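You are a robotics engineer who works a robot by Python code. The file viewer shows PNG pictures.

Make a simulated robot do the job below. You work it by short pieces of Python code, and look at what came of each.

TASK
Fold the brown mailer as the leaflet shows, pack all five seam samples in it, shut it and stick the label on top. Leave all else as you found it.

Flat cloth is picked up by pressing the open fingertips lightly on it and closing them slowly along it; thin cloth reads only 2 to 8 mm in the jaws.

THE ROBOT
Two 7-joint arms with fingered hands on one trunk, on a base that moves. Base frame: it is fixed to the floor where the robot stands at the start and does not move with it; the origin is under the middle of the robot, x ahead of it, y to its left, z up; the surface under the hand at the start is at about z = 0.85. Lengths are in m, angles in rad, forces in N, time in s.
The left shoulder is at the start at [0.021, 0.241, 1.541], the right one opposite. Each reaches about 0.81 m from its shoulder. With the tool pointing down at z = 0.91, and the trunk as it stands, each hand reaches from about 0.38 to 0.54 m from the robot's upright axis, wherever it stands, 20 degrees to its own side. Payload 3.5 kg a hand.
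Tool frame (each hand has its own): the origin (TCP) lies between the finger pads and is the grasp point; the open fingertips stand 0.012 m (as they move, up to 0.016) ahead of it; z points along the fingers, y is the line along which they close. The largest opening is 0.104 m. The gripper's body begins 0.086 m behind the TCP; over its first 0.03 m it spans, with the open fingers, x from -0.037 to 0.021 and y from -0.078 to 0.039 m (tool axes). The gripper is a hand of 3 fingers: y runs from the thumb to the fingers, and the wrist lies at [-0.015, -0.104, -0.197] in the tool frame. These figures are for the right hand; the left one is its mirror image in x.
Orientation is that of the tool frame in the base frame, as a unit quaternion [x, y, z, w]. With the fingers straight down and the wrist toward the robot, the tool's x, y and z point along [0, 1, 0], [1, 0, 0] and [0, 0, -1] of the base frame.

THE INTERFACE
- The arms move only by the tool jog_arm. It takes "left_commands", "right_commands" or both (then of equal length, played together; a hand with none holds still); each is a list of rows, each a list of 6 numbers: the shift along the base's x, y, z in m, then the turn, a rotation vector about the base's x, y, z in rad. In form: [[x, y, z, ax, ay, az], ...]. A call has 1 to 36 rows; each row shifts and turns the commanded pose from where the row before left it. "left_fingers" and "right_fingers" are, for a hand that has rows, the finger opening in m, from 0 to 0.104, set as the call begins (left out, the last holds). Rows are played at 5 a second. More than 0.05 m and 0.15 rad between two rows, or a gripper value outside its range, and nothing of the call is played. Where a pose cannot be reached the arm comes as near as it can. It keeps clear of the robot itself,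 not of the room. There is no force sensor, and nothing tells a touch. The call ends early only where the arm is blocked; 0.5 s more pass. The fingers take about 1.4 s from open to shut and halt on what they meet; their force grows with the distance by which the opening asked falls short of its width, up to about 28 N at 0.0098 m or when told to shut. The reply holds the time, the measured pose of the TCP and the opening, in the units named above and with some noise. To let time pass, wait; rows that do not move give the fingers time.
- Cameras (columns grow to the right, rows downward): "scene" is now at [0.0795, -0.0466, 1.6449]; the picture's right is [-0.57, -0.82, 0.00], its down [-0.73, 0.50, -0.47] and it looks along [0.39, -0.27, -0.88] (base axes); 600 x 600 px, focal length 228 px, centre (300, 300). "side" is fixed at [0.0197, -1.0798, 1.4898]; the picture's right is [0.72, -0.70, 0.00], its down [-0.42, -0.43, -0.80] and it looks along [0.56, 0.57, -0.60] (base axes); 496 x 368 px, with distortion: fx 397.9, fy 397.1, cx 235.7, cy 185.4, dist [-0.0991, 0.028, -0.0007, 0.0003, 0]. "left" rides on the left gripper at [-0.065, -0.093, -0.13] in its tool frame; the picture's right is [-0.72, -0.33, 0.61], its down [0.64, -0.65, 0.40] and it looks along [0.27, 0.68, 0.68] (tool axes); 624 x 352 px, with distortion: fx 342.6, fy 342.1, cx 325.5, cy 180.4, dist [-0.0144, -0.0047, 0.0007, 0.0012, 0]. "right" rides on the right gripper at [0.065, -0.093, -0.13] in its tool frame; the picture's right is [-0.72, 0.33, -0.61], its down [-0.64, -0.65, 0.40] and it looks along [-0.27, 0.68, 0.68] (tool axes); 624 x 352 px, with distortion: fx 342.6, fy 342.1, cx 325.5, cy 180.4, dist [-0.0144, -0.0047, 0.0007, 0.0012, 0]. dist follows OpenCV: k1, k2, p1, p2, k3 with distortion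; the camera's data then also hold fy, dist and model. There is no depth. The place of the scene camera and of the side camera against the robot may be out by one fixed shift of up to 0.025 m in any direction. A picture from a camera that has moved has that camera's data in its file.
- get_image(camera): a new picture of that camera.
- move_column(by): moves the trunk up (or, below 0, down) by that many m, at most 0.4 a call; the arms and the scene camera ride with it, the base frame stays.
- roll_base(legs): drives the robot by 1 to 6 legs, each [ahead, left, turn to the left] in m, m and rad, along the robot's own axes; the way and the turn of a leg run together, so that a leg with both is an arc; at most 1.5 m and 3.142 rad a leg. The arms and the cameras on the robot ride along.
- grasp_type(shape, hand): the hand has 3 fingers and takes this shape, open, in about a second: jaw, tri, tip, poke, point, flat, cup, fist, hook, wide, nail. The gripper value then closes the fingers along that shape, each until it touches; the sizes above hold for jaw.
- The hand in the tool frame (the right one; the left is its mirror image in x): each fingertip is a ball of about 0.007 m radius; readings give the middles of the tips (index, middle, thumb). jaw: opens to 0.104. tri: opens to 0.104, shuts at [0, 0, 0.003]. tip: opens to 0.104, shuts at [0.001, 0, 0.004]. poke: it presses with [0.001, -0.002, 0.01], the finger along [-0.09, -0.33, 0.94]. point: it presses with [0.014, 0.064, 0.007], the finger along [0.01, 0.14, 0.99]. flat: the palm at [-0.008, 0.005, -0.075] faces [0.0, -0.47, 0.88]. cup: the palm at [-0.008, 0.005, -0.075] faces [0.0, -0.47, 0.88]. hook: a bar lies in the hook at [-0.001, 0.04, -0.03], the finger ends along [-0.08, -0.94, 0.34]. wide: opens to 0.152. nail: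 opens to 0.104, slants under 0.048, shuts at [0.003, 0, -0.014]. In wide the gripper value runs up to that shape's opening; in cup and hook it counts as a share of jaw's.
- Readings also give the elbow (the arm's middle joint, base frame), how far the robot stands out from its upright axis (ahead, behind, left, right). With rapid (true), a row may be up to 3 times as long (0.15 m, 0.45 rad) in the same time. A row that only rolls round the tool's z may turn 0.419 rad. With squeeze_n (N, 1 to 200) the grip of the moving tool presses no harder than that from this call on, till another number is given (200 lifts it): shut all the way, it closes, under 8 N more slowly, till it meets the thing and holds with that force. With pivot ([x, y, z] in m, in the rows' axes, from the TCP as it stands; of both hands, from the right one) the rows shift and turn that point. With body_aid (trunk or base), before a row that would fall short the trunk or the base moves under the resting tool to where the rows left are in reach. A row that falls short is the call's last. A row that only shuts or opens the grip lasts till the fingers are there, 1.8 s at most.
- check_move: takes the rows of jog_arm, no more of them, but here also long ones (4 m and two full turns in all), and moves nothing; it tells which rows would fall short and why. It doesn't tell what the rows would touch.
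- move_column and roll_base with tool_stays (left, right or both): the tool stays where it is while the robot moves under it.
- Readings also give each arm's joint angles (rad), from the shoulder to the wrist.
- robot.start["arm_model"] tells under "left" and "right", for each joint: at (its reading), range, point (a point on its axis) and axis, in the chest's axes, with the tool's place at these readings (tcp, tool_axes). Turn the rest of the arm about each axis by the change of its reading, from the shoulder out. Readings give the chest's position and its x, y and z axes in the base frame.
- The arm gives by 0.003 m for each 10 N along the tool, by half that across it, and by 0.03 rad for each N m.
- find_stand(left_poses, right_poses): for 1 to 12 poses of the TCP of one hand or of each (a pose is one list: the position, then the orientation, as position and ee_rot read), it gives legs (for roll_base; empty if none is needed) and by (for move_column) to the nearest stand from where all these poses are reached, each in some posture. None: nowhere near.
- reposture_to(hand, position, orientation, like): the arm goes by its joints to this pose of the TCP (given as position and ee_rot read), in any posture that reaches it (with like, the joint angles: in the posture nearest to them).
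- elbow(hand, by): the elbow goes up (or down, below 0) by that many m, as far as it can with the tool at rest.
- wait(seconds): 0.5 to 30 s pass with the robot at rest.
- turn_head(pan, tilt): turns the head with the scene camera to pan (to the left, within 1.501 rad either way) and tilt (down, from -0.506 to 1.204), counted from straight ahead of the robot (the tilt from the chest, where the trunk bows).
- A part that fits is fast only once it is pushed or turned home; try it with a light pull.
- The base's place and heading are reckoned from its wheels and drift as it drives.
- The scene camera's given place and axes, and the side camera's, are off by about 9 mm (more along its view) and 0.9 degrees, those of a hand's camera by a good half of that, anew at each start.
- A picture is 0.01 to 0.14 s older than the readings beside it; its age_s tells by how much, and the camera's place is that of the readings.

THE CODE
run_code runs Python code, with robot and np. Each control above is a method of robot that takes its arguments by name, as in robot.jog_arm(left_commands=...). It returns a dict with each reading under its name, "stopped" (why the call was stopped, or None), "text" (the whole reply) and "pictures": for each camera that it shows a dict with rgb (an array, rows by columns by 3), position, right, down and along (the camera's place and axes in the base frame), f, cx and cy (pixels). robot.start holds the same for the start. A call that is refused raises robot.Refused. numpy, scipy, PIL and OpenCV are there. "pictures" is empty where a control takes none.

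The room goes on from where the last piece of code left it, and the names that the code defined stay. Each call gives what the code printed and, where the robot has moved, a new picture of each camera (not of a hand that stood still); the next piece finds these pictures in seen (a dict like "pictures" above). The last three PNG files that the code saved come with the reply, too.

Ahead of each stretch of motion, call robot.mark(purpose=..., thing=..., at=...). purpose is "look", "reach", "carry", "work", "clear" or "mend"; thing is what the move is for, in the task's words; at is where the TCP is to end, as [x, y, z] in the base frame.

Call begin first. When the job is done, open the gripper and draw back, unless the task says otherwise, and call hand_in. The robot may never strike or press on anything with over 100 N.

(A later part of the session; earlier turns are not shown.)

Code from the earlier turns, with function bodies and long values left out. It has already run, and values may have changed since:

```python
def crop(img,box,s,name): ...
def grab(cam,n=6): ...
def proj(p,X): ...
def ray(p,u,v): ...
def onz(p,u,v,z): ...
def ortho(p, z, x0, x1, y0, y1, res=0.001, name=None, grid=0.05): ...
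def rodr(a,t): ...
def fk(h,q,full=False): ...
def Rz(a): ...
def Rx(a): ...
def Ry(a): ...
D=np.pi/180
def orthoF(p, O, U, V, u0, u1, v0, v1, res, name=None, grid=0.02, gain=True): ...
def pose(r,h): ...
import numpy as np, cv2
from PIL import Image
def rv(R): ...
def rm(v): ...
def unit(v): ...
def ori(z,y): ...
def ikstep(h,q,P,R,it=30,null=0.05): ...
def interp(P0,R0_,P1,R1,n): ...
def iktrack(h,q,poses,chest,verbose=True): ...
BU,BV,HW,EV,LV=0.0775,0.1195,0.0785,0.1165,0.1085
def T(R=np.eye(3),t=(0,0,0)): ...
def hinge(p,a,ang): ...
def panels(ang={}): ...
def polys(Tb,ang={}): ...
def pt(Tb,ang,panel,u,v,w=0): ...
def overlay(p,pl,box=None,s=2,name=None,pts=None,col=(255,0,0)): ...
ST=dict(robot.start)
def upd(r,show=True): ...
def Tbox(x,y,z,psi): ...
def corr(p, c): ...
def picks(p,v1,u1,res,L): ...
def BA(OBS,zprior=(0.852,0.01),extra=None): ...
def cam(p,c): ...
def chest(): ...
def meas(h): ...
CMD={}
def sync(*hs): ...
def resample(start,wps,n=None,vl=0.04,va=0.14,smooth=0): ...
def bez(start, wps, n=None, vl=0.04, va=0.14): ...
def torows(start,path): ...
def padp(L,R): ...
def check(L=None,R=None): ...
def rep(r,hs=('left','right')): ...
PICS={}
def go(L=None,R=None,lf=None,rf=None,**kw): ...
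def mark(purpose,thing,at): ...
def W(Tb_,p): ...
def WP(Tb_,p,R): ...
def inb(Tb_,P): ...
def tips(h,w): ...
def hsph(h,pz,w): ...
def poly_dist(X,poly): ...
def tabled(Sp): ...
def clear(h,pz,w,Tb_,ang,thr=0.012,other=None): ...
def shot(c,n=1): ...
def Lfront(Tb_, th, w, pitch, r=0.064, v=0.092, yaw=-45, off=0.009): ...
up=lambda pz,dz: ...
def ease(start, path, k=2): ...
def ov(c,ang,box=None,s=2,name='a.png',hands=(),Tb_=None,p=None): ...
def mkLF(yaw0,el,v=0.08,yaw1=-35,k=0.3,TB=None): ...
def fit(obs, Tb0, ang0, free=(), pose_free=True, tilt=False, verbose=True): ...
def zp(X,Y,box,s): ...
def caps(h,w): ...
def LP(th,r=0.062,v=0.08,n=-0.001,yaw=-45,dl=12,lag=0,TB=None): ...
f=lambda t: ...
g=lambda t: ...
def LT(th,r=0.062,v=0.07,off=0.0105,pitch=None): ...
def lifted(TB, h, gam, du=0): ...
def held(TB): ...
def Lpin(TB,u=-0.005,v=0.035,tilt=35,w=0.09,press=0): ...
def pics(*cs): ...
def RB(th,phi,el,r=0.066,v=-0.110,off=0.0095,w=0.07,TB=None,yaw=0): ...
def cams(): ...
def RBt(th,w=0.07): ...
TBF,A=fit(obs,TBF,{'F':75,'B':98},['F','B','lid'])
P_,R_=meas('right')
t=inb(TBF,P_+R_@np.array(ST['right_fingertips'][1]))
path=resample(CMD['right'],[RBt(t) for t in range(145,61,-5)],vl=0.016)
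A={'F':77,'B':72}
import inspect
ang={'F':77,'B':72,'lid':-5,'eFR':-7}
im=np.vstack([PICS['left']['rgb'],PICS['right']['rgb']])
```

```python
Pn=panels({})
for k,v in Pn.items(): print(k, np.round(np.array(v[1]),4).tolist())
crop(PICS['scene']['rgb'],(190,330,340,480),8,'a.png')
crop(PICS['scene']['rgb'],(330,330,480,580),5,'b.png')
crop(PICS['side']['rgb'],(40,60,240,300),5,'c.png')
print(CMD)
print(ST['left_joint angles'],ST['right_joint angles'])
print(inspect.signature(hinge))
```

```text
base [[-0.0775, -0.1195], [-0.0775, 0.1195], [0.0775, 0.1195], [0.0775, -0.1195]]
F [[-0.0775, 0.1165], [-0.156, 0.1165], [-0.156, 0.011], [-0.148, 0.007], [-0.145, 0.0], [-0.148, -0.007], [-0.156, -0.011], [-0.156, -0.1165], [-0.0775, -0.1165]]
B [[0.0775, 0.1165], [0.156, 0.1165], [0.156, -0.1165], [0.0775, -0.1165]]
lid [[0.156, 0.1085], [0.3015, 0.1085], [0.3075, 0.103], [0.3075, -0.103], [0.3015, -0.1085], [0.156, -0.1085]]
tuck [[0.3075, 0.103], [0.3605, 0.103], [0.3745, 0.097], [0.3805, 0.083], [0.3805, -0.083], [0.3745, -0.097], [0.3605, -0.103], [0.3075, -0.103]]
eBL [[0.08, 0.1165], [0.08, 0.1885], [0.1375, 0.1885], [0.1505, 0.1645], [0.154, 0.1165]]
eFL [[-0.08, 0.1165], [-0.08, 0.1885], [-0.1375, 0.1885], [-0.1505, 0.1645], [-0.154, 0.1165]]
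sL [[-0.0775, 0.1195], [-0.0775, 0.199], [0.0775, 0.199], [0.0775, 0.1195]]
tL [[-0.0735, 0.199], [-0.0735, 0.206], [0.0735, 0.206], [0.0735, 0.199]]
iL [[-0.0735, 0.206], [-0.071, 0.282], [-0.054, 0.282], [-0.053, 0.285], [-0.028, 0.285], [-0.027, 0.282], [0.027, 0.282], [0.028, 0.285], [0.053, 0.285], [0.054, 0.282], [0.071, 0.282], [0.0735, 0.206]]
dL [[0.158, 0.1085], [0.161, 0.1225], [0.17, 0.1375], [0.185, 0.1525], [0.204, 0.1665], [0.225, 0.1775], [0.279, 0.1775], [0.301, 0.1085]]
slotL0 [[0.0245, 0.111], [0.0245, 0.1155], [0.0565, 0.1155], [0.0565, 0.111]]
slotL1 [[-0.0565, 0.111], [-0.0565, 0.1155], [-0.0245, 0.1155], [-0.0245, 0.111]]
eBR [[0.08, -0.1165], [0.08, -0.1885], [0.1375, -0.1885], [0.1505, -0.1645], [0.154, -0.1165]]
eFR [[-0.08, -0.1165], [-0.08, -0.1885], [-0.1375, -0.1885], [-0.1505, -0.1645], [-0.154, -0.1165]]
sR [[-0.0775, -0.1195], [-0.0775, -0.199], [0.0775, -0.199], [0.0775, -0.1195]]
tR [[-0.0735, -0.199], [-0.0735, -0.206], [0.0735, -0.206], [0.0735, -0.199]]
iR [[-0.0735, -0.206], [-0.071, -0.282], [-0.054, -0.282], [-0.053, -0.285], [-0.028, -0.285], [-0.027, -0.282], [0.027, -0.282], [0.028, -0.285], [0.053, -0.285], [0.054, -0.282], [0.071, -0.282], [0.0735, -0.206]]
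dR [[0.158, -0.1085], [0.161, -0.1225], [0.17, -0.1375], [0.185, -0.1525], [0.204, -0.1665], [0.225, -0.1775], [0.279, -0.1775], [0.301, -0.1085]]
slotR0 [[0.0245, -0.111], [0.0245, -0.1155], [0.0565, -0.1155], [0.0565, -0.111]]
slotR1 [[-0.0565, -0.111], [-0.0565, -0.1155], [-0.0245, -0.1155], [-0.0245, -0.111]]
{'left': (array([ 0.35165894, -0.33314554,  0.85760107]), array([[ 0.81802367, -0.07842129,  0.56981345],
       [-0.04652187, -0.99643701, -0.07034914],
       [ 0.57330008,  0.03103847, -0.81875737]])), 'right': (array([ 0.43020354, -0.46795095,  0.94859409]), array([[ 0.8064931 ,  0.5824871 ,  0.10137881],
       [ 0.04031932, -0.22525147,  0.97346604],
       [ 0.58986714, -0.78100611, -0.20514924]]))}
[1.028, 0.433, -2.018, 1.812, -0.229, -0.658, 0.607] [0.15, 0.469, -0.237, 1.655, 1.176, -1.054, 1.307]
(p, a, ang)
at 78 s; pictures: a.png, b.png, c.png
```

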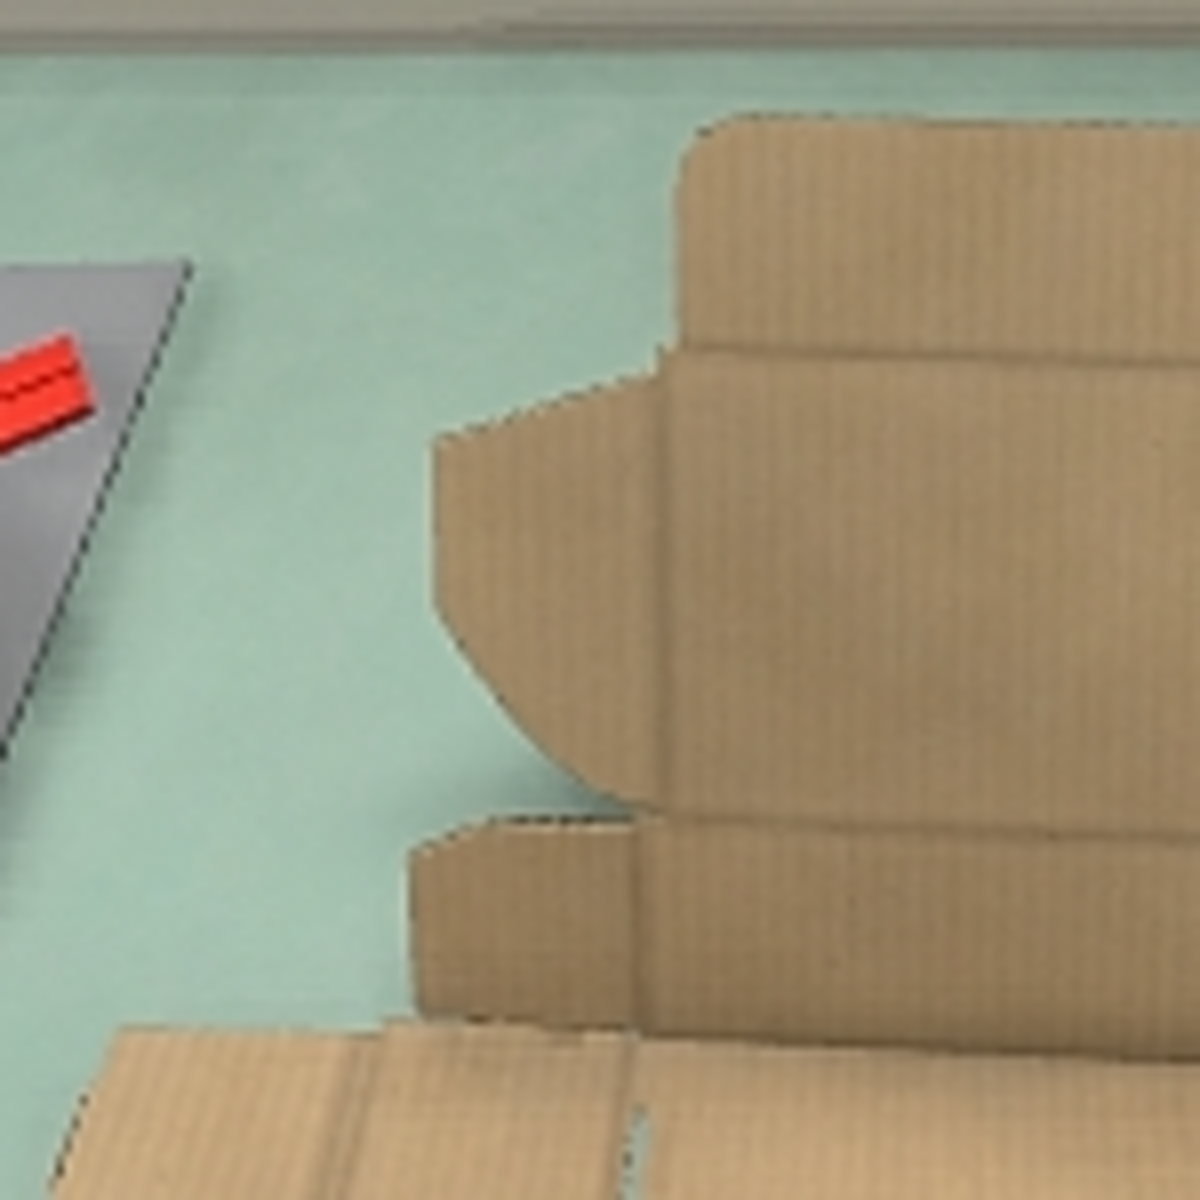

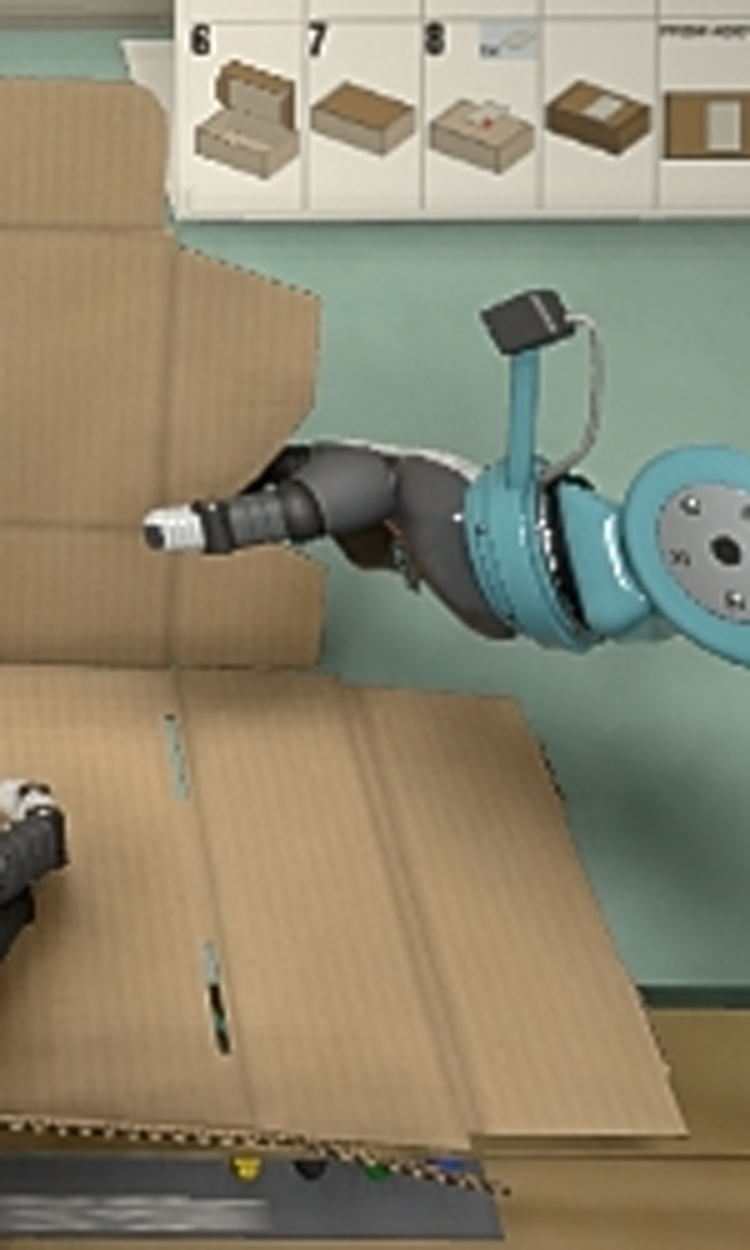

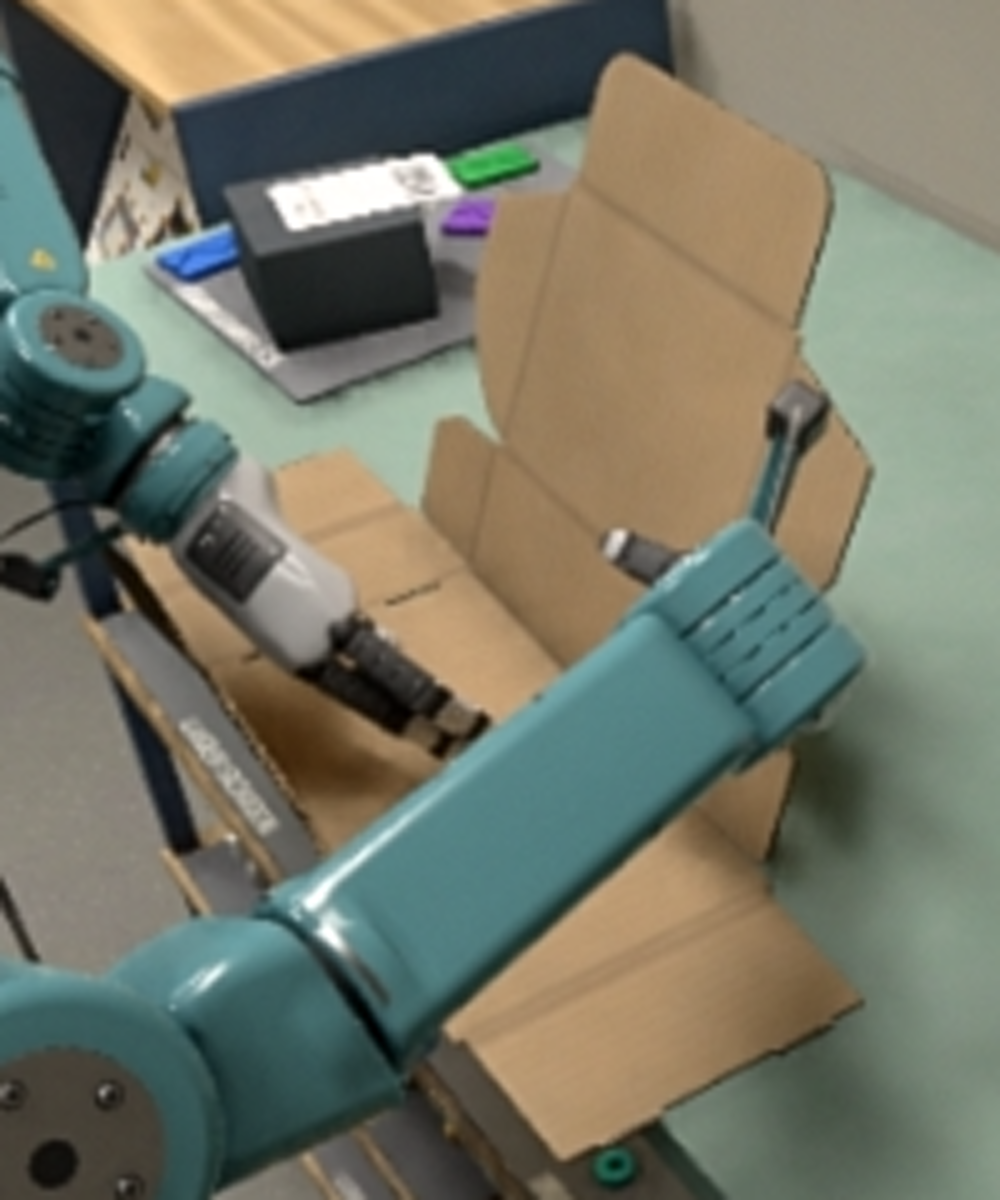

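```python
sc,lc,rc,sd=cams()
A=lambda X,Y: zp(X,Y,(190,330),8); B_=lambda X,Y: zp(X,Y,(330,330),5); C=lambda X,Y: zp(X,Y,(40,60),5)
obs=[(sc,A(122,1028),'iL',(0.071,0.282)),(sc,A(385,1020),'sL',(0.0775,0.199)),(sc,A(408,853),'eBL',(0.1375,0.1885)),(sc,A(495,820),'eBL',(0.1505,0.1645)),
(sc,A(433,440),'dL',(0.279,0.1775)),(sc,A(435,603),'dL',(0.225,0.1775)),(sc,A(678,348),'lid',(0.3075,0.103)),(sc,A(755,115),'tuck',(0.3805,0.083)),(sc,A(640,1035),'base',(0.0775,0.1165)),
(sc,B_(520,698),'iR',(0.071,-0.282)),(sc,B_(688,1135),'iR',(-0.071,-0.282)),(sc,B_(470,1148),'sR',(-0.0775,-0.199)),(sc,B_(321,297),'dR',(0.279,-0.1775)),(sc,B_(320,667),'eBR',(0.08,-0.1885)),(sc,B_(325,570),'eBR',(0.1375,-0.1885)),(sc,B_(508,1192),'eFR',(-0.1375,-0.1885)),
(sd,C(862,1002),'iR',(0.071,-0.282)),(sd,C(560,1160),'iR',(-0.071,-0.282)),(sd,C(873,468),'dR',(0.279,-0.1775)),(sd,C(498,197),'dL',(0.279,0.1775)),(sd,C(580,182),'lid',(0.3075,0.103)),(sd,C(797,325),'lid',(0.3075,-0.103)),(sd,C(345,448),'iL',(0.071,0.282)),(sd,C(438,422),'eBL',(0.1375,0.1885)),(sd,C(768,858),'eBR',(0.08,-0.1885)),(sd,C(505,443),'lid',(0.156,0.1085))]
Tn,an=fit(obs,TBF,ang,free=('B','lid','eBL','eBR','eFR','tuck','sL','sR'))
Tn2,an2=fit([o for o in obs if o[0] is sc],TBF,ang,free=('B','lid','eFR'))
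Tn3,an3=fit([o for o in obs if o[0] is sd],TBF,ang,free=('B','lid'))
for h in ('left','right'):
    print(h, inb(Tn,meas(h)[0]), clear(h,meas(h),ST[h+'_width'],Tn,an))
print(np.round(hsph('right',(np.zeros(3),np.eye(3)),0.07),4) if not isinstance(hsph('right',(np.zeros(3),np.eye(3)),0.07),(tuple,list,dict)) else hsph('right',(np.zeros(3),np.eye(3)),0.07))
```

```text
pos [ 0.3447 -0.3529  0.8525] yaw -7.3 tilt [0. 0. 1.] {'B': 70.1, 'lid': -4.5, 'eBL': -2.5, 'eBR': -2.5, 'eFR': -5.5, 'tuck': 1.2, 'sL': 0.3, 'sR': 0.7} res [0.8 0.4 0.3 1.4 1.  0.3 0.4 0.8 0.2 0.5 0.6 0.2 1.  0.8 0.5 0.2 0.6 0.8
 1.5 2.6 0.7 1.1 0.4 1.3 2.  0.7]
pos [ 0.3454 -0.3532  0.8525] yaw -7.3 tilt [0. 0. 1.] {'B': 68.3, 'lid': -0.7, 'eFR': -6.1} res [0.6 0.2 0.3 1.2 0.9 0.7 0.5 0.9 0.4 0.6 0.1 0.5 1.2 0.9 0.6 0.3]
pos [ 0.3438 -0.3521  0.8525] yaw -7.1 tilt [0. 0. 1.] {'B': 67.2, 'lid': -0.7} res [0.3 1.1 1.7 2.6 0.7 0.9 0.3 1.2 2.6 0.4]
left [0.00177882 0.0175389  0.01      ] {'base': '-2(y-52,z2)', 'F': '9(y-86,z-138)', 'table': '0(y-52,z2)'}
right [ 0.09863322 -0.10376434  0.0959    ] {'B': '10(y42,z4)', 'eBR': '3(y42,z-60)'}
[[ 0.014   0.028  -0.079   0.0105]
 [ 0.0136  0.0306 -0.0737  0.0103]
 [ 0.0132  0.0333 -0.0683  0.0101]
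 [ 0.0128  0.0359 -0.063   0.0099]
 [ 0.0124  0.0385 -0.0576  0.0098]
 [ 0.012   0.0412 -0.0523  0.0096]
 [ 0.0116  0.0438 -0.047   0.0094]
 [ 0.0112  0.0465 -0.0416  0.0092]
 [ 0.0108  0.0491 -0.0363  0.009 ]
 [ 0.0108  0.0491 -0.0363  0.009 ]
 [ 0.0098  0.0487 -0.0311  0.0088]
 [ 0.0089  0.0483 -0.0259  0.0086]
 [ 0.0079  0.0479 -0.0208  0.0084]
 [ 0.007   0.0476 -0.0156  0.0082]
 [ 0.006   0.0472 -0.0104  0.008 ]
 [ 0.006   0.0472 -0.0104  0.008 ]
 [ 0.006   0.0454 -0.0055  0.0077]
 [ 0.006   0.0437 -0.0007  0.0073]
 [ 0.006   0.042   0.0042  0.007 ]
 [-0.011   0.0315 -0.079   0.0105]
 [-0.011   0.0342 -0.0743  0.0103]
 [-0.011   0.037  -0.0695  0.0102]
 [-0.011   0.0397 -0.0648  0.01  ]
 [-0.011   0.0424 -0.06    0.0098]
 [-0.011   0.0452 -0.0553  0.0097]
 [-0.011   0.0479 -0.0505  0.0095]
 [-0.011   0.0506 -0.0458  0.0093]
 [-0.011   0.0534 -0.041   0.0092]
 [-0.011   0.0561 -0.0363  0.009 ]
 [-0.011   0.0561 -0.0363  0.009 ]
 [-0.011   0.0551 -0.0311  0.0088]
 [-0.011   0.0541 -0.0259  0.0086]
 [-0.011   0.0531 -0.0208  0.0084]
 [-0.011   0.0521 -0.0156  0.0082]
 [-0.011   0.0511 -0.0104  0.008 ]
 [-0.011   0.0511 -0.0104  0.008 ]
 [-0.011   0.0488 -0.0068  0.0078]
 [-0.011   0.0465 -0.0031  0.0075]
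 [-0.011   0.0443  0.0005  0.0072]
 [-0.011   0.042   0.0042  0.007 ]
 [ 0.004  -0.036  -0.09    0.014 ]
 [ 0.004  -0.0367 -0.0805  0.0155]
 [ 0.004  -0.0373 -0.0709  0.017 ]
 [ 0.004  -0.0373 -0.0709  0.017 ]
 [ 0.0033 -0.0393 -0.0639  0.0153]
 [ 0.0027 -0.0413 -0.0569  0.0137]
 [ 0.002  -0.0433 -0.0499  0.012 ]
 [ 0.002  -0.0433 -0.0499  0.011 ]
 [ 0.0017 -0.0438 -0.0441  0.0107]
 [ 0.0013 -0.0443 -0.0384  0.0105]
 [ 0.001  -0.0448 -0.0326  0.0102]
 [ 0.0007 -0.0453 -0.0269  0.01  ]
 [ 0.0003 -0.0459 -0.0211  0.0098]
 [ 0.     -0.0464 -0.0153  0.0095]
 [ 0.     -0.0464 -0.0153  0.009 ]
 [ 0.     -0.0452 -0.0094  0.0087]
 [ 0.     -0.0441 -0.0034  0.0083]
 [ 0.     -0.043   0.0025  0.008 ]
 [ 0.009  -0.045  -0.118   0.02  ]
 [ 0.009  -0.0366 -0.1139  0.0194]
 [ 0.009  -0.0282 -0.1098  0.0188]
 [ 0.009  -0.0199 -0.1056  0.0181]
 [ 0.009  -0.0115 -0.1015  0.0175]
 [ 0.009  -0.0031 -0.0974  0.0169]
 [ 0.009   0.0053 -0.0932  0.0162]
 [ 0.009   0.0136 -0.0891  0.0156]
 [ 0.009   0.022  -0.085   0.015 ]
 [-0.013  -0.045  -0.118   0.02  ]
 [-0.013  -0.0366 -0.1139  0.0194]
 [-0.013  -0.0282 -0.1098  0.0188]
 [-0.013  -0.0199 -0.1056  0.0181]
 [-0.013  -0.0115 -0.1015  0.0175]
 [-0.013  -0.0031 -0.0974  0.0169]
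 [-0.013   0.0053 -0.0932  0.0162]
 [-0.013   0.0136 -0.0891  0.0156]
 [-0.013   0.022  -0.085   0.015 ]
 [-0.015  -0.0619 -0.1411  0.036 ]
 [-0.015  -0.057  -0.1347  0.036 ]
 [-0.015  -0.104  -0.197   0.055 ]
 [-0.015  -0.09   -0.1784  0.0487]
 [-0.015  -0.0759 -0.1597  0.0423]
 [-0.015  -0.0619 -0.1411  0.036 ]
 [ 0.07   -0.099  -0.137   0.022 ]
 [ 0.0629 -0.0959 -0.1373  0.0212]
 [ 0.0558 -0.0928 -0.1377  0.0203]
 [ 0.0488 -0.0897 -0.138   0.0195]
 [ 0.0417 -0.0866 -0.1384  0.0187]
 [ 0.0346 -0.0835 -0.1387  0.0178]
 [ 0.0275 -0.0804 -0.139   0.017 ]
 [ 0.0204 -0.0773 -0.1394  0.0162]
 [ 0.0133 -0.0742 -0.1397  0.0153]
 [ 0.0063 -0.0711 -0.1401  0.0145]
 [-0.0008 -0.068  -0.1404  0.0137]
 [-0.0079 -0.065  -0.1407  0.0128]
 [-0.015  -0.0619 -0.1411  0.012 ]]
at 78 s; pictures: none, as the robot has not moved
```

```python
TB=Tn.copy(); ANG=dict(F=77,B=69,lid=-2,eFR=-6)
Mv=np.diag([1.,-1,1]); Mx=np.diag([-1.,1,1]); SG={'left':1,'right':-1}; SN={'left':'L','right':'R'}
def Rside(h,phi,el,yaw=0):
    R=Rz(yaw*D)@Rx(-el*D)@Ry(-phi*D)@ori([0,1,0],[0,0,-1])
    return R if h=='right' else Mv@R@Mx
def tipc(h,w,which):
    t=np.array(tips(h,w)); return {'f':(t[0]+t[1])/2,'i':t[0],'m':t[1],'t':t[2],'c':np.zeros(3)}[which]
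def place(h,p,R,w,which,TB_=None):
    return WP(TB if TB_ is None else TB_,np.array(p)-R@tipc(h,w,which),R)
def earfr(sg,wall,a,e):
    k=1 if wall=='B' else -1; a*=D; e*=D
    s=np.array([k*np.cos(a),0,np.sin(a)]); n=np.array([-k*np.sin(a),0,np.cos(a)]); vv=np.array([0,sg,0.])
    return np.array([k*BU,sg*EV,0]),s,np.cos(e)*vv+np.sin(e)*n,-np.sin(e)*vv+np.cos(e)*n
def earpt(sg,wall,a,e,s,t,off):
    o,S,T_,M=earfr(sg,wall,a,e); return o+s*S+t*T_-off*M
EARP=np.array([[0.0025,0],[0.0025,0.072],[0.06,0.072],[0.073,0.048],[0.0765,0]])
def d2poly(q,P):
    # distance of 2D points to a convex polygon (0 inside)
    d=np.full(len(q),9.); sgn=[]
    for a,b in zip(P,np.roll(P,-1,0)):
        ab=b-a; f=np.clip((q-a)@ab/(ab@ab),0,1); d=np.minimum(d,np.linalg.norm(q-a-f[:,None]*ab,axis=1)); sgn.append(ab[0]*(q-a)[:,1]-ab[1]*(q-a)[:,0])
    sgn=np.array(sgn); ins=(sgn>=0).all(0)|(sgn<=0).all(0); d[ins]=0; return d
def sphb(h,pose,w,TB_=None):
    Tt=TB if TB_ is None else TB_
    S=hsph(h,pose,w).copy(); S[:,:3]=(S[:,:3]-Tt[:3,3])@Tt[:3,:3]; return S
def eargap(S,sg,wall,a,e):
    o,s,t,m=earfr(sg,wall,a,e); q=S[:,:3]-o
    d=np.hypot(d2poly(np.c_[q@s,q@t],EARP),q@m+0.00125)-0.00125-S[:,3]; i=d.argmin(); return d[i],i,(q[i]@s,q[i]@t)
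def earsim(h,path,w,wall,a0,e0,kw=0.35,ke=0.11,ey=62):
    sg=SG[h]; e=e0; rest=e0; out=[]
    for pz in path:
        S=sphb(h,pz,w); best=None
        for a in np.arange(a0-30,a0+20,1.5):
            x=max(rest,e-35)
            while eargap(S,sg,wall,a,x)[0]<0 and x<170: x+=1.5
            d=(x-rest)*D; y=ey*D
            U=(0.5*ke*d*d if d<y else ke*y*(d-y/2))+0.5*kw*((a-a0)*D)**2+5*(max(0,x-142)*D)**2
            if best is None or U<best[0]: best=(U,a,x)
        _,a,e=best; rest=max(rest,e-ey); g=eargap(S,sg,wall,a,e); out.append((a,e,g))
    return out
def hh(pL,wL,pR,wR):
    A_=hsph('left',pL,wL);B2=hsph('right',pR,wR)
    return (np.linalg.norm(A_[:,None,:3]-B2[None,:,:3],axis=2)-A_[:,None,3]-B2[None,:,3]).min()
h='right';w=0.07
print(inb(TB,CMD[h][0]+CMD[h][1]@tipc(h,w,'f')))
wps=[place(h,earpt(-1,'B',69,0,0.058,0.025,0.021),Rside(h,46,14),w,'f'),
     place(h,earpt(-1,'B',69,0,0.048,0.052,0.018),Rside(h,52,17),w,'f')]
for e,a,phi,el in [(25,74,58,20),(52,77,64,23),(80,72,70,26),(105,65,76,29),(125,60,81,31),(140,57,85,33),(147,55,86,34)]:
    wps.append(place(h,earpt(-1,'B',a,e,0.040,0.055,0.013),Rside(h,phi,el),w,'f'))
sim=earsim(h,wps,w,'B',69,0)
for pz,(a,e,g) in zip(wps,sim):
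    an_=dict(ANG,B=a,eBR=e)
    print(a,e,'sph',g[1],np.round(g[2],3),clear(h,pz,w,TB,an_),'hh %.3f'%hh(meas('left'),0.09,pz,w))
print(check(R=wps))
```

```text
[ 0.12277377 -0.10604169  0.06099657]
69.0 0 sph 24 [0.063 0.085] {'eBR': '10(y45,z-55)'} hh 0.106
69.0 0 sph 39 [0.04  0.054] {'eBR': '8(y41,z4)'} hh 0.115
69.0 0 sph 34 [0.034 0.073] {'eBR': '1(y51,z-10)'} hh 0.105
69.0 0 sph 31 [0.037 0.077] {} hh 0.094
69.0 0 sph 28 [0.047 0.064] {} hh 0.079
69.0 0 sph 28 [0.057 0.039] {} hh 0.059
69.0 0 sph 28 [0.063 0.019] {} hh 0.041
69.0 0 sph 28 [0.066 0.005] {} hh 0.026
69.0 0 sph 28 [ 0.067 -0.   ] {} hh 0.019
check(9 rows/1): every row is in reach
True
at 78 s; pictures: scene, side
```

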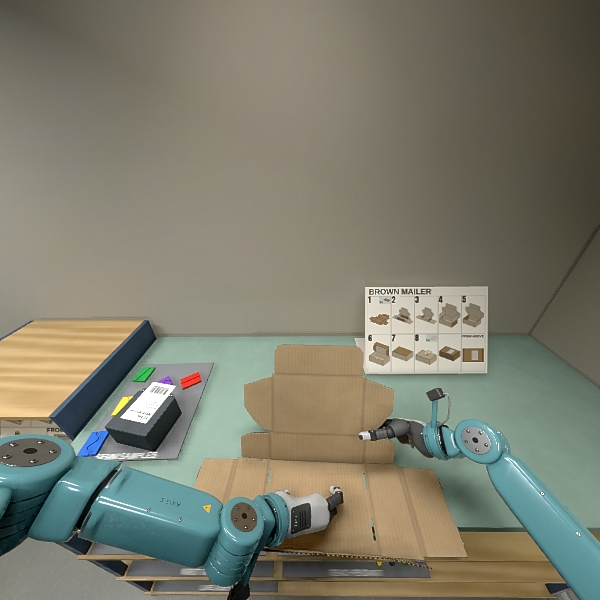

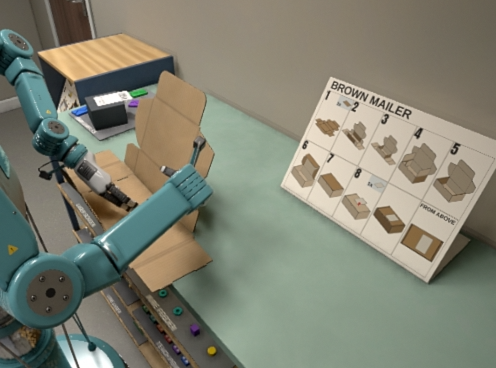

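```python
def dense(start,path,k=4):
    out=[];a=start
    for b in path:
        w_=rv(b[1]@a[1].T)
        out+=[(a[0]+f*(b[0]-a[0]),rm(f*w_)@a[1]) for f in np.arange(1,k+1)/k]; a=b
    return out
def earsim(h,start,path,w,wall,a0,e0,kw=0.35,ke=0.11,ey=62,k=6):
    sg=SG[h]; e=e0; rest=e0; out=[]; a=a0
    for j,pz in enumerate(dense(start,path,k)):
        S=sphb(h,pz,w); best=None
        for a_ in a+np.arange(-4,4.1,1):
            x=max(rest,e-2)
            while eargap(S,sg,wall,a_,x)[0]<0 and x<175: x+=0.5
            d=(x-rest)*D; y=ey*D
            U=(0.5*ke*d*d if d<y else ke*y*(d-y/2))+0.5*kw*((a_-a0)*D)**2+5*(max(0,x-142)*D)**2
            if best is None or U<best[0]: best=(U,a_,x)
        _,a,e=best; rest=max(rest,e-ey); g=eargap(S,sg,wall,a,e)
        if j%k==k-1: out.append((a,e,g))
    return out
wps=[place(h,earpt(-1,'B',69,0,0.058,0.025,0.021),Rside(h,46,14),w,'f'),
     place(h,earpt(-1,'B',69,0,0.048,0.052,0.018),Rside(h,50,17),w,'f')]
for e,a,phi,el in [(25,74,53,20),(52,77,56,23),(80,72,59,26),(105,65,62,29),(125,60,65,31),(140,57,67,33),(147,55,68,34)]:
    wps.append(place(h,earpt(-1,'B',a,e,0.040,0.055,0.013),Rside(h,phi,el),w,'f'))
sim=earsim(h,CMD[h],wps,w,'B',69,0)
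for pz,(a,e,g) in zip(wps,sim):
    an_=dict(ANG,B=a,eBR=e)
    print(a,e,'sph',g[1],np.round(g[2],3),clear(h,pz,w,TB,an_),'hh %.3f'%hh(meas('left'),0.09,pz,w))
print(iktrack(h,ST['right_joint angles'],wps,chest()))
```

```text
69.0 0 sph 24 [0.063 0.085] {'eBR': '10(y45,z-55)'} hh 0.106
69.0 0 sph 39 [0.04  0.054] {'eBR': '8(y41,z4)'} hh 0.116
73.0 24.0 sph 39 [0.032 0.059] {'eBR': '2(y41,z4)'} hh 0.106
77.0 49.0 sph 39 [0.033 0.06 ] {'eBR': '2(y41,z4)'} hh 0.093
72.0 79.5 sph 18 [0.048 0.052] {'eBR': '2(y41,z4)'} hh 0.077
65.0 105.5 sph 18 [0.048 0.055] {'eBR': '2(y41,z4)'} hh 0.057
59.0 124.5 sph 18 [0.047 0.058] {'eBR': '2(y41,z4)'} hh 0.039
58.0 139.5 sph 18 [0.048 0.058] {'eBR': '2(y41,z4)'} hh 0.026
50.0 142.5 sph 18 [0.043 0.063] {'eBR': '2(y41,z4)'} hh 0.020
r [ 0.05  0.52 -0.19  1.64  1.26 -0.92  1.07] err 0.000 0.00 elb [ 0.06 -0.39 -0.26] wr [ 0.34 -0.34 -0.28]
r [ 0.    0.57 -0.17  1.64  1.31 -0.87  0.94] err 0.000 0.00 elb [ 0.05 -0.4  -0.26] wr [ 0.32 -0.36 -0.29]
r [-0.14  0.62 -0.14  1.78  1.26 -0.8   0.95] err 0.000 0.00 elb [ 0.01 -0.41 -0.25] wr [ 0.29 -0.36 -0.29]
r [-0.24  0.63 -0.15  1.91  1.14 -0.75  1.01] err 0.000 0.00 elb [-0.01 -0.41 -0.25] wr [ 0.26 -0.34 -0.28]
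r [-0.27  0.6  -0.18  2.01  0.96 -0.75  1.09] err 0.000 0.00 elb [-0.02 -0.41 -0.25] wr [ 0.24 -0.32 -0.27]
r [-0.24  0.54 -0.22  2.05  0.8  -0.79  1.13] err 0.000 0.00 elb [-0.02 -0.39 -0.26] wr [ 0.24 -0.29 -0.26]
r [-0.2   0.49 -0.27  2.04  0.71 -0.8   1.12] err 0.000 0.00 elb [-0.01 -0.37 -0.27] wr [ 0.25 -0.27 -0.26]
r [-0.16  0.45 -0.3   2.02  0.64 -0.82  1.11] err 0.000 0.00 elb [ 0.   -0.36 -0.28] wr [ 0.26 -0.25 -0.27]
r [-0.14  0.43 -0.32  2.    0.62 -0.82  1.1 ] err 0.000 0.00 elb [ 0.01 -0.36 -0.28] wr [ 0.27 -0.25 -0.27]
[array([ 0.0516197 ,  0.52068212, -0.19339189,  1.64135224,  1.25995447,
       -0.91655649,  1.06840512]), array([ 8.42736661e-04,  5.67522684e-01, -1.68362639e-01,  1.63565380e+00,
        1.31068447e+00, -8.68818815e-01,  9.39653169e-01]), array([-0.141142  ,  0.61540721, -0.14469168,  1.78468188,  1.25794146,
       -0.80123817,  0.95275413]), array([-0.24037971,  0.62760783, -0.14755188,  1.9146577 ,  1.13567602,
       -0.74964762,  1.00730169]), array([-0.27257679,  0.59650908, -0.17716438,  2.01054431,  0.95988357,
       -0.74925395,  1.08524918]), array([-0.24453768,  0.53701261, -0.22270336,  2.05490527,  0.79663129,
       -0.79027043,  1.13297144]), array([-0.20069985,  0.48683798, -0.26827452,  2.04406654,  0.706865  ,
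       -0.8035392 ,  1.12337601]), array([-0.15955631,  0.44590956, -0.30204735,  2.01865806,  0.64056838,
       -0.81751587,  1.10958806]), array([-0.13743481,  0.42688452, -0.31612458,  1.99925465,  0.61566464,
       -0.82154102,  1.09601339])]
at 78 s; pictures: none, as the robot has not moved
```

```python
def earpathB(h,a0,phis,els,t=0.053,s=0.040,w=0.07):
    sg=SG[h]; out=[]
    for (e,da),phi,el in zip([(25,4),(52,7),(80,3),(105,-4),(125,-9),(140,-12),(147,-14)],phis,els):
        out.append(place(h,earpt(sg,'B',a0+da,e,s,t,0.013),Rside(h,phi,el),w,'f'))
    return out
wps=[place(h,earpt(-1,'B',69,0,0.058,0.025,0.021),Rside(h,45,14),w,'f'),
     place(h,earpt(-1,'B',69,0,0.047,0.050,0.018),Rside(h,48,17),w,'f')]+earpathB(h,69,[50,52,54,56,58,59,60],[20,23,26,29,31,33,34])
print('hh',hh(meas('left'),0.09,wps[-1],w))
wps+= [wps[-1]]*2
if check(R=wps):
    mark('work','right back ear of the mailer',wps[-1][0])
    r=go(R=wps)
    pics()
    ov('scene',dict(ANG,B=56,eBR=142),(230,330,480,580),4,'a.png',hands=('right',),Tb_=TB)
```

```text
hh 0.024657053640139856
check(11 rows/1): every row is in reach
 r P [ 0.3682 -0.4263  0.928 ] err mm [-0.2 -0.3 -1.5] rot [ 0.003 -0.004 -0.004] w 0.0721 q [-0.11  0.39 -0.3   2.02  0.55 -0.96  1.24] 
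    tips [[0.0061, 0.0425, 0.0051], [-0.0114, 0.0416, 0.0041], [0.0, -0.0434, 0.0033]]
 t 81.4 chest z 1.336 stopped None {"right joints allow a turn about the tool's z of": [2.094, -0.698]}
at 81 s; pictures: scene, right, side, a.png
```

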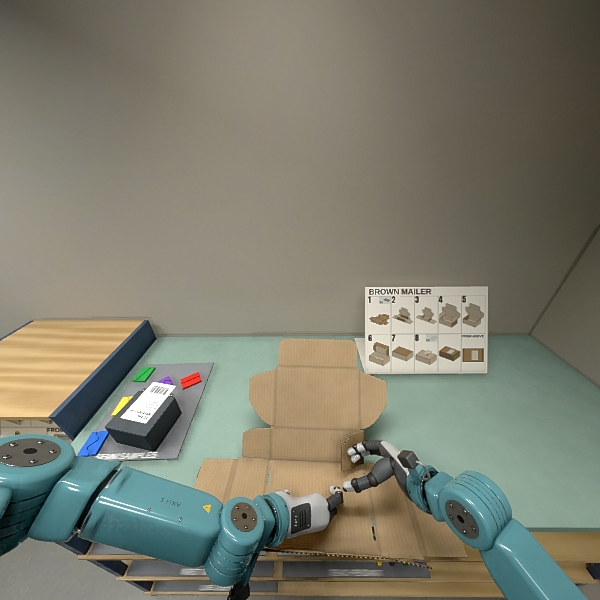

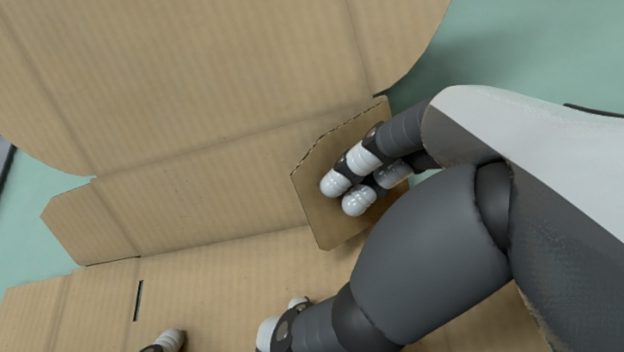

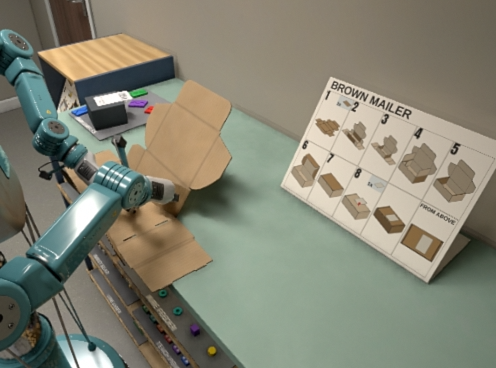

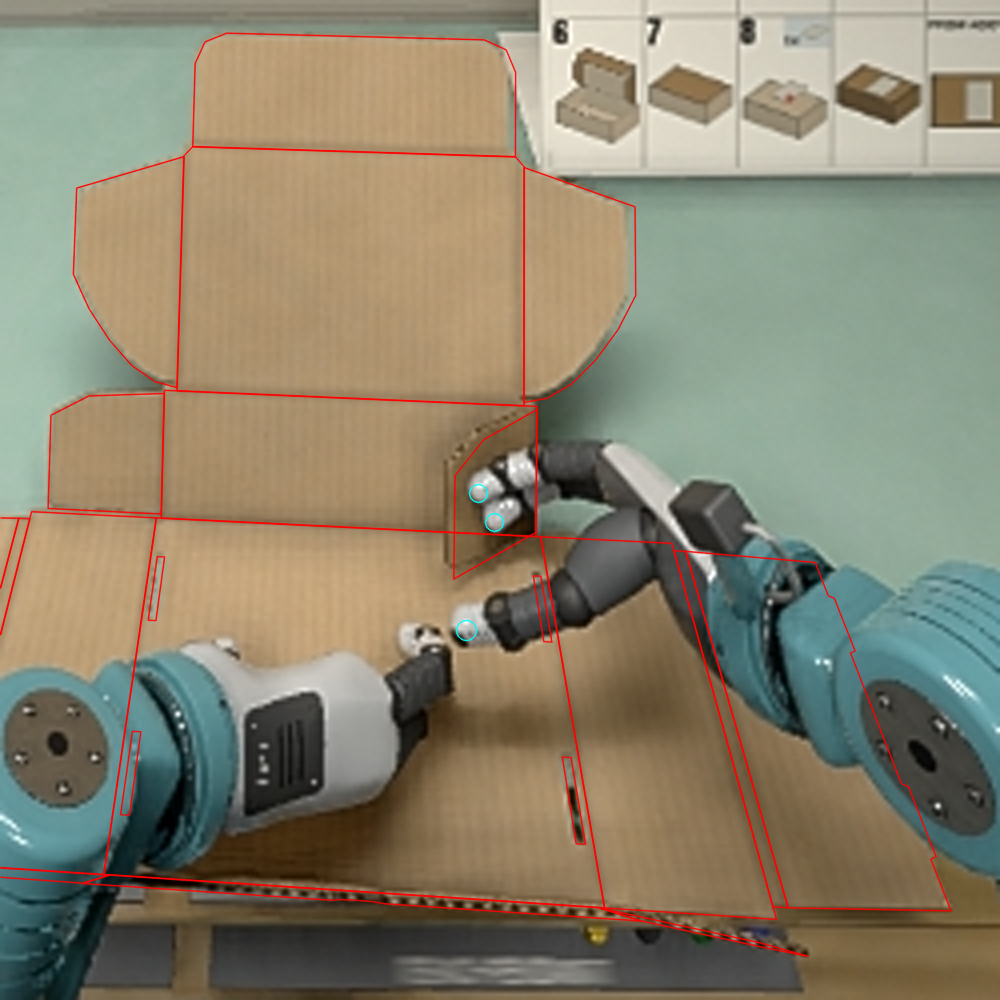

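```python
sc,lc,rc,sd=cams()
A=lambda X,Y: zp(X,Y,(230,330),4)
obs=[(sc,A(445,562),'eBR',(0.08,-0.1885)),(sc,A(445,458),'eBR',(0.1375,-0.1885)),(sc,A(163,392),'B',(0.156,0.1165)),(sc,A(193,147),'lid',(0.3075,0.103)),
(rc,(323,250),'eBR',(0.08,-0.1885)),(rc,(291,175),'eBR',(0.1375,-0.1885)),(rc,(322,137),'eBR',(0.1505,-0.1645)),(rc,(388,97),'eBR',(0.154,-0.1165)),(rc,(140,257),'base',(0.0775,0.1165))]
fit(obs,TB,dict(ANG,B=56,eBR=150),free=('B','eBR','lid'),pose_free=False)
fit(obs[:4],TB,dict(ANG,B=56,eBR=150),free=('B','eBR','lid'),pose_free=False)
ov('right',dict(ANG,B=56,eBR=152),(0,0,624,352),2,'a.png',hands=('right',),Tb_=TB)
```

```text
pos [ 0.3447 -0.3529  0.8525] yaw -7.3 tilt [0. 0. 1.] {'B': 57.5, 'eBR': 147.1, 'lid': -4.1} res [2.9 3.8 0.2 0.2 0.4 0.3 2.3 1.2 4.1]
pos [ 0.3447 -0.3529  0.8525] yaw -7.3 tilt [0. 0. 1.] {'B': 52.3, 'eBR': 148.9, 'lid': 3.7} res [0.9 0.6 1.6 0.2]
at 81 s; pictures: a.png
```

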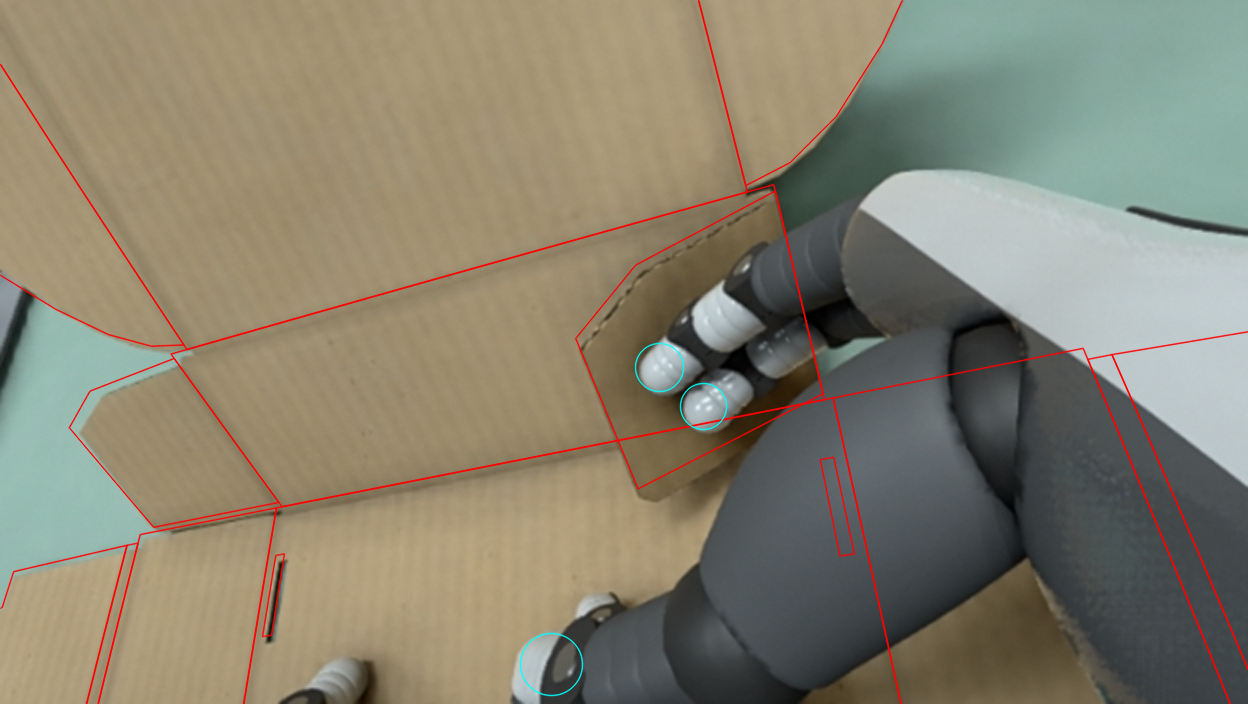

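```python
def cl(h,path,w,angs,thr=0.012):
    for i,pz in enumerate(path):
        a=angs[i] if isinstance(angs,list) else angs
        o='left' if h=='right' else 'right'
        d=hh(pz,w,CMD[o],ST[o+'_width']) if h=='left' else hh(CMD[o],ST[o+'_width'],pz,w)
        print(i,inb(TB,pz[0]).round(3),clear(h,pz,w,TB,a,thr),'hh %.3f'%d)
def earpathF(h,a0,phis,els,yaws,t=0.052,s=0.036,w=0.09):
    sg=SG[h]; out=[]
    for (e,da),phi,el,yw in zip([(20,3),(50,7),(80,3),(105,-4),(125,-8),(140,-11),(147,-12)],phis,els,yaws):
        out.append(place(h,earpt(sg,'F',a0+da,e,s,t,0.014),Rside(h,phi,el,yw),w,'f'))
    return out
h='right';w=0.09
ctrl=[place(h,earpt(-1,'B',64,105,0.042,0.055,0.016),Rside(h,61,33),w,'f'),
      place(h,[0.02,-0.155,0.062],Rside(h,62,32,-3),w,'f'),
      place(h,[-0.04,-0.195,0.072],Rside(h,63,31,-7),w,'f'),
      place(h,[-0.085,-0.207,0.066],Rside(h,64,30,-11),w,'f'),
      place(h,[-0.118,-0.195,0.048],Rside(h,65,30,-14),w,'f'),
      place(h,[-0.116,-0.172,0.036],Rside(h,66,30,-15),w,'f')]
app=resample(CMD[h],ctrl,vl=0.036)
sw=earpathF(h,77,[68,71,74,77,80,82,83],[31,32,34,36,38,39,40],[-14,-11,-7,-3,0,2,3])
print(len(app)); cl(h,dense(CMD[h],app,2),w,dict(ANG,eBR=85))
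sim=earsim(h,app[-1],sw,w,'F',77,-6)
for pz,(a,e,g) in zip(sw,sim):
    print(a,e,'sph',g[1],np.round(g[2],3),clear(h,pz,w,TB,dict(ANG,F=a,eFR=e,eBR=85)),'hh %.3f'%hh(meas('left'),0.09,pz,w))
_=iktrack(h,ST['right_joint angles'],app+sw,chest())
check(R=app+sw)
```

```text
8
0 [ 0.022 -0.082  0.081] {'eBR': '-6(y59,z-16)'} hh 0.040
1 [ 0.01  -0.095  0.085] {'eBR': '-8(y54,z-16)'} hh 0.054
2 [-0.    -0.108  0.086] {'eBR': '-7(y53,z-1)'} hh 0.068
3 [-0.011 -0.122  0.087] {'eBR': '1(y51,z3)'} hh 0.083
4 [-0.022 -0.135  0.088] {} hh 0.097
5 [-0.033 -0.148  0.088] {} hh 0.107
6 [-0.047 -0.157  0.09 ] {} hh 0.116
7 [-0.062 -0.166  0.093] {} hh 0.126
8 [-0.077 -0.174  0.094] {} hh 0.136
9 [-0.092 -0.182  0.095] {} hh 0.147
10 [-0.109 -0.185  0.093] {} hh 0.156
11 [-0.126 -0.189  0.09 ] {} hh 0.166
12 [-0.14  -0.184  0.082] {'eFR': '8(y51,z3)'} hh 0.167
13 [-0.154 -0.178  0.075] {'eFR': '4(y51,z3)'} hh 0.168
14 [-0.156 -0.165  0.066] {'eFR': '4(y54,z-6)'} hh 0.157
15 [-0.159 -0.152  0.058] {'eFR': '7(y54,z-16)'} hh 0.146
82.0 20.0 sph 18 [0.042 0.05 ] {'eFR': '2(y51,z3)'} hh 0.123
86.0 50.0 sph 18 [0.044 0.052] {'eFR': '2(y51,z3)'} hh 0.105
78.0 80.5 sph 18 [0.04  0.057] {'eFR': '2(y51,z3)'} hh 0.080
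73.0 104.0 sph 18 [0.042 0.057] {'eFR': '2(y51,z3)'} hh 0.058
69.0 122.5 sph 18 [0.042 0.058] {'eFR': '2(y51,z3)'} hh 0.045
67.0 137.0 sph 18 [0.043 0.058] {'eFR': '2(y51,z3)'} hh 0.038
64.0 142.5 sph 18 [0.041 0.06 ] {'eFR': '2(y51,z3)'} hh 0.035
r [-0.21  0.47 -0.25  2.11  0.63 -0.93  1.22] err 0.000 0.00 elb [-0.01 -0.37 -0.27] wr [ 0.25 -0.26 -0.25]
r [-0.33  0.54 -0.17  2.16  0.7  -0.85  1.2 ] err 0.000 0.00 elb [-0.04 -0.39 -0.26] wr [ 0.22 -0.29 -0.25]
r [-0.48  0.59 -0.08  2.2   0.75 -0.75  1.17] err 0.000 0.00 elb [-0.07 -0.41 -0.24] wr [ 0.19 -0.31 -0.25]
r [-0.65  0.62  0.    2.27  0.78 -0.66  1.15] err 0.000 0.00 elb [-0.1  -0.41 -0.21] wr [ 0.16 -0.33 -0.25]
r [-0.82  0.62  0.08  2.31  0.82 -0.55  1.1 ] err 0.000 0.00 elb [-0.14 -0.42 -0.19] wr [ 0.12 -0.34 -0.25]
r [-0.98  0.59  0.1   2.31  0.85 -0.41  1.02] err 0.000 0.00 elb [-0.17 -0.41 -0.16] wr [ 0.08 -0.34 -0.26]
r [-1.05  0.5   0.05  2.29  0.81 -0.31  0.94] err 0.000 0.00 elb [-0.19 -0.39 -0.16] wr [ 0.05 -0.32 -0.28]
r [-1.01  0.39 -0.04  2.24  0.72 -0.29  0.9 ] err 0.000 0.00 elb [-0.2  -0.35 -0.17] wr [ 0.04 -0.29 -0.3 ]
r [-0.88  0.39 -0.03  2.22  0.7  -0.39  0.92] err 0.000 0.00 elb [-0.18 -0.35 -0.2 ] wr [ 0.08 -0.29 -0.3 ]
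r [-0.77  0.45 -0.07  2.19  0.71 -0.43  0.9 ] err 0.000 0.00 elb [-0.15 -0.37 -0.22] wr [ 0.11 -0.29 -0.3 ]
r [-0.67  0.47 -0.12  2.18  0.68 -0.49  0.87] err 0.000 0.00 elb [-0.13 -0.38 -0.23] wr [ 0.13 -0.29 -0.3 ]
r [-0.63  0.5  -0.18  2.2   0.66 -0.51  0.83] err 0.000 0.00 elb [-0.11 -0.38 -0.23] wr [ 0.14 -0.28 -0.29]
r [-0.61  0.52 -0.23  2.2   0.63 -0.51  0.77] err 0.000 0.00 elb [-0.11 -0.38 -0.23] wr [ 0.14 -0.27 -0.29]
r [-0.6   0.53 -0.27  2.2   0.63 -0.49  0.73] err 0.000 0.00 elb [-0.11 -0.39 -0.23] wr [ 0.14 -0.26 -0.29]
r [-0.6   0.53 -0.29  2.2   0.62 -0.49  0.7 ] err 0.000 0.00 elb [-0.11 -0.39 -0.23] wr [ 0.13 -0.26 -0.29]
check(15 rows/1): every row is in reach
at 81 s; pictures: scene, side
```

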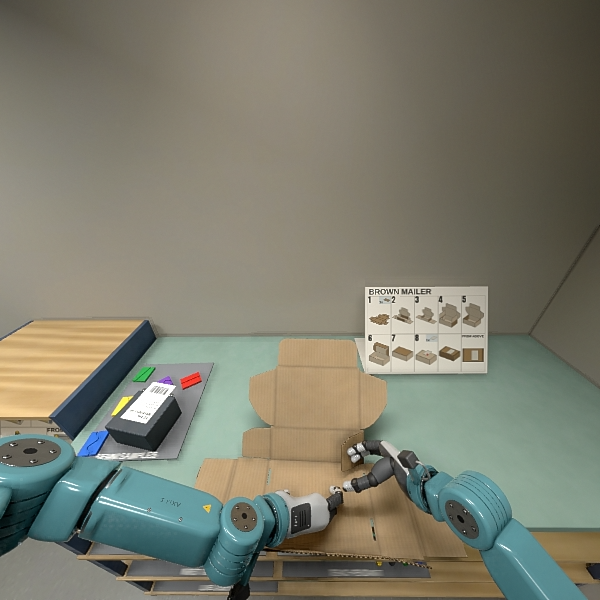

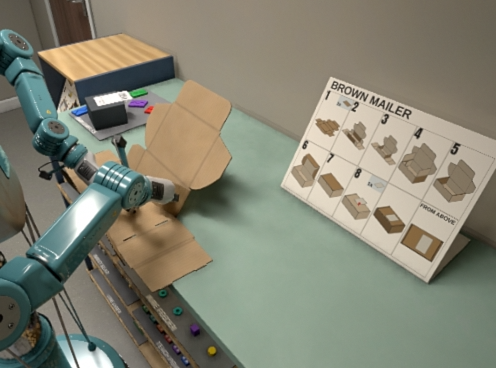

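```python
ctrl=[place(h,earpt(-1,'B',64,105,0.042,0.055,0.016),Rside(h,61,33),w,'f'),
      place(h,[0.02,-0.155,0.062],Rside(h,62,32,-3),w,'f'),
      place(h,[-0.04,-0.197,0.074],Rside(h,63,31,-7),w,'f'),
      place(h,[-0.09,-0.213,0.070],Rside(h,64,30,-11),w,'f'),
      place(h,[-0.124,-0.200,0.052],Rside(h,65,30,-13),w,'f'),
      place(h,[-0.117,-0.172,0.036],Rside(h,66,30,-14),w,'f')]
app=resample(CMD[h],ctrl,vl=0.036)
sw2=sw+[sw[-1]]
if check(R=app+sw2):
    mark('reach','right front ear of the mailer',app[-1][0]); go(R=app,rf=0.09)
    pics('scene','right'); mid=(PICS['scene'],PICS['right'])
    ov('scene',dict(ANG,eBR=85),(230,330,480,600),4,'b.png',hands=('right',),Tb_=TB)
    mark('work','right front ear of the mailer',sw[-1][0]); go(R=sw2)
    pics()
    ov('scene',dict(ANG,F=65,eFR=145,eBR=85),(230,330,480,600),4,'a.png',hands=('right',),Tb_=TB)
```

```text
check(17 rows/1): every row is in reach
 r P [ 0.1666 -0.4847  0.9101] err mm [ 0.1 -0.6 -0.7] rot [ 0.004 -0.003 -0.001] w 0.0935 q [-1.    0.44 -0.05  2.23  0.71 -0.26  0.93] 
    tips [[0.0056, 0.049, 0.0059], [-0.012, 0.0526, 0.0042], [-0.0005, -0.0527, 0.0029]]
 t 83.8 chest z 1.336 stopped None {"right joints allow a turn about the tool's z of": [2.269, -5.236]}
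 r P [ 0.2277 -0.4199  0.9106] err mm [ 0.1 -0.7 -0.8] rot [ 0.    -0.005  0.004] w 0.0908 q [-0.59  0.56 -0.31  2.19  0.6  -0.47  0.74] 
    tips [[0.0066, 0.052, 0.0041], [-0.012, 0.0526, 0.0042], [-0.0005, -0.0527, 0.0029]]
 t 85.9 chest z 1.336 stopped None {"right joints allow a turn about the tool's z of": [1.047, -5.236]}
at 86 s; pictures: scene, right, side, b.png, a.png
```

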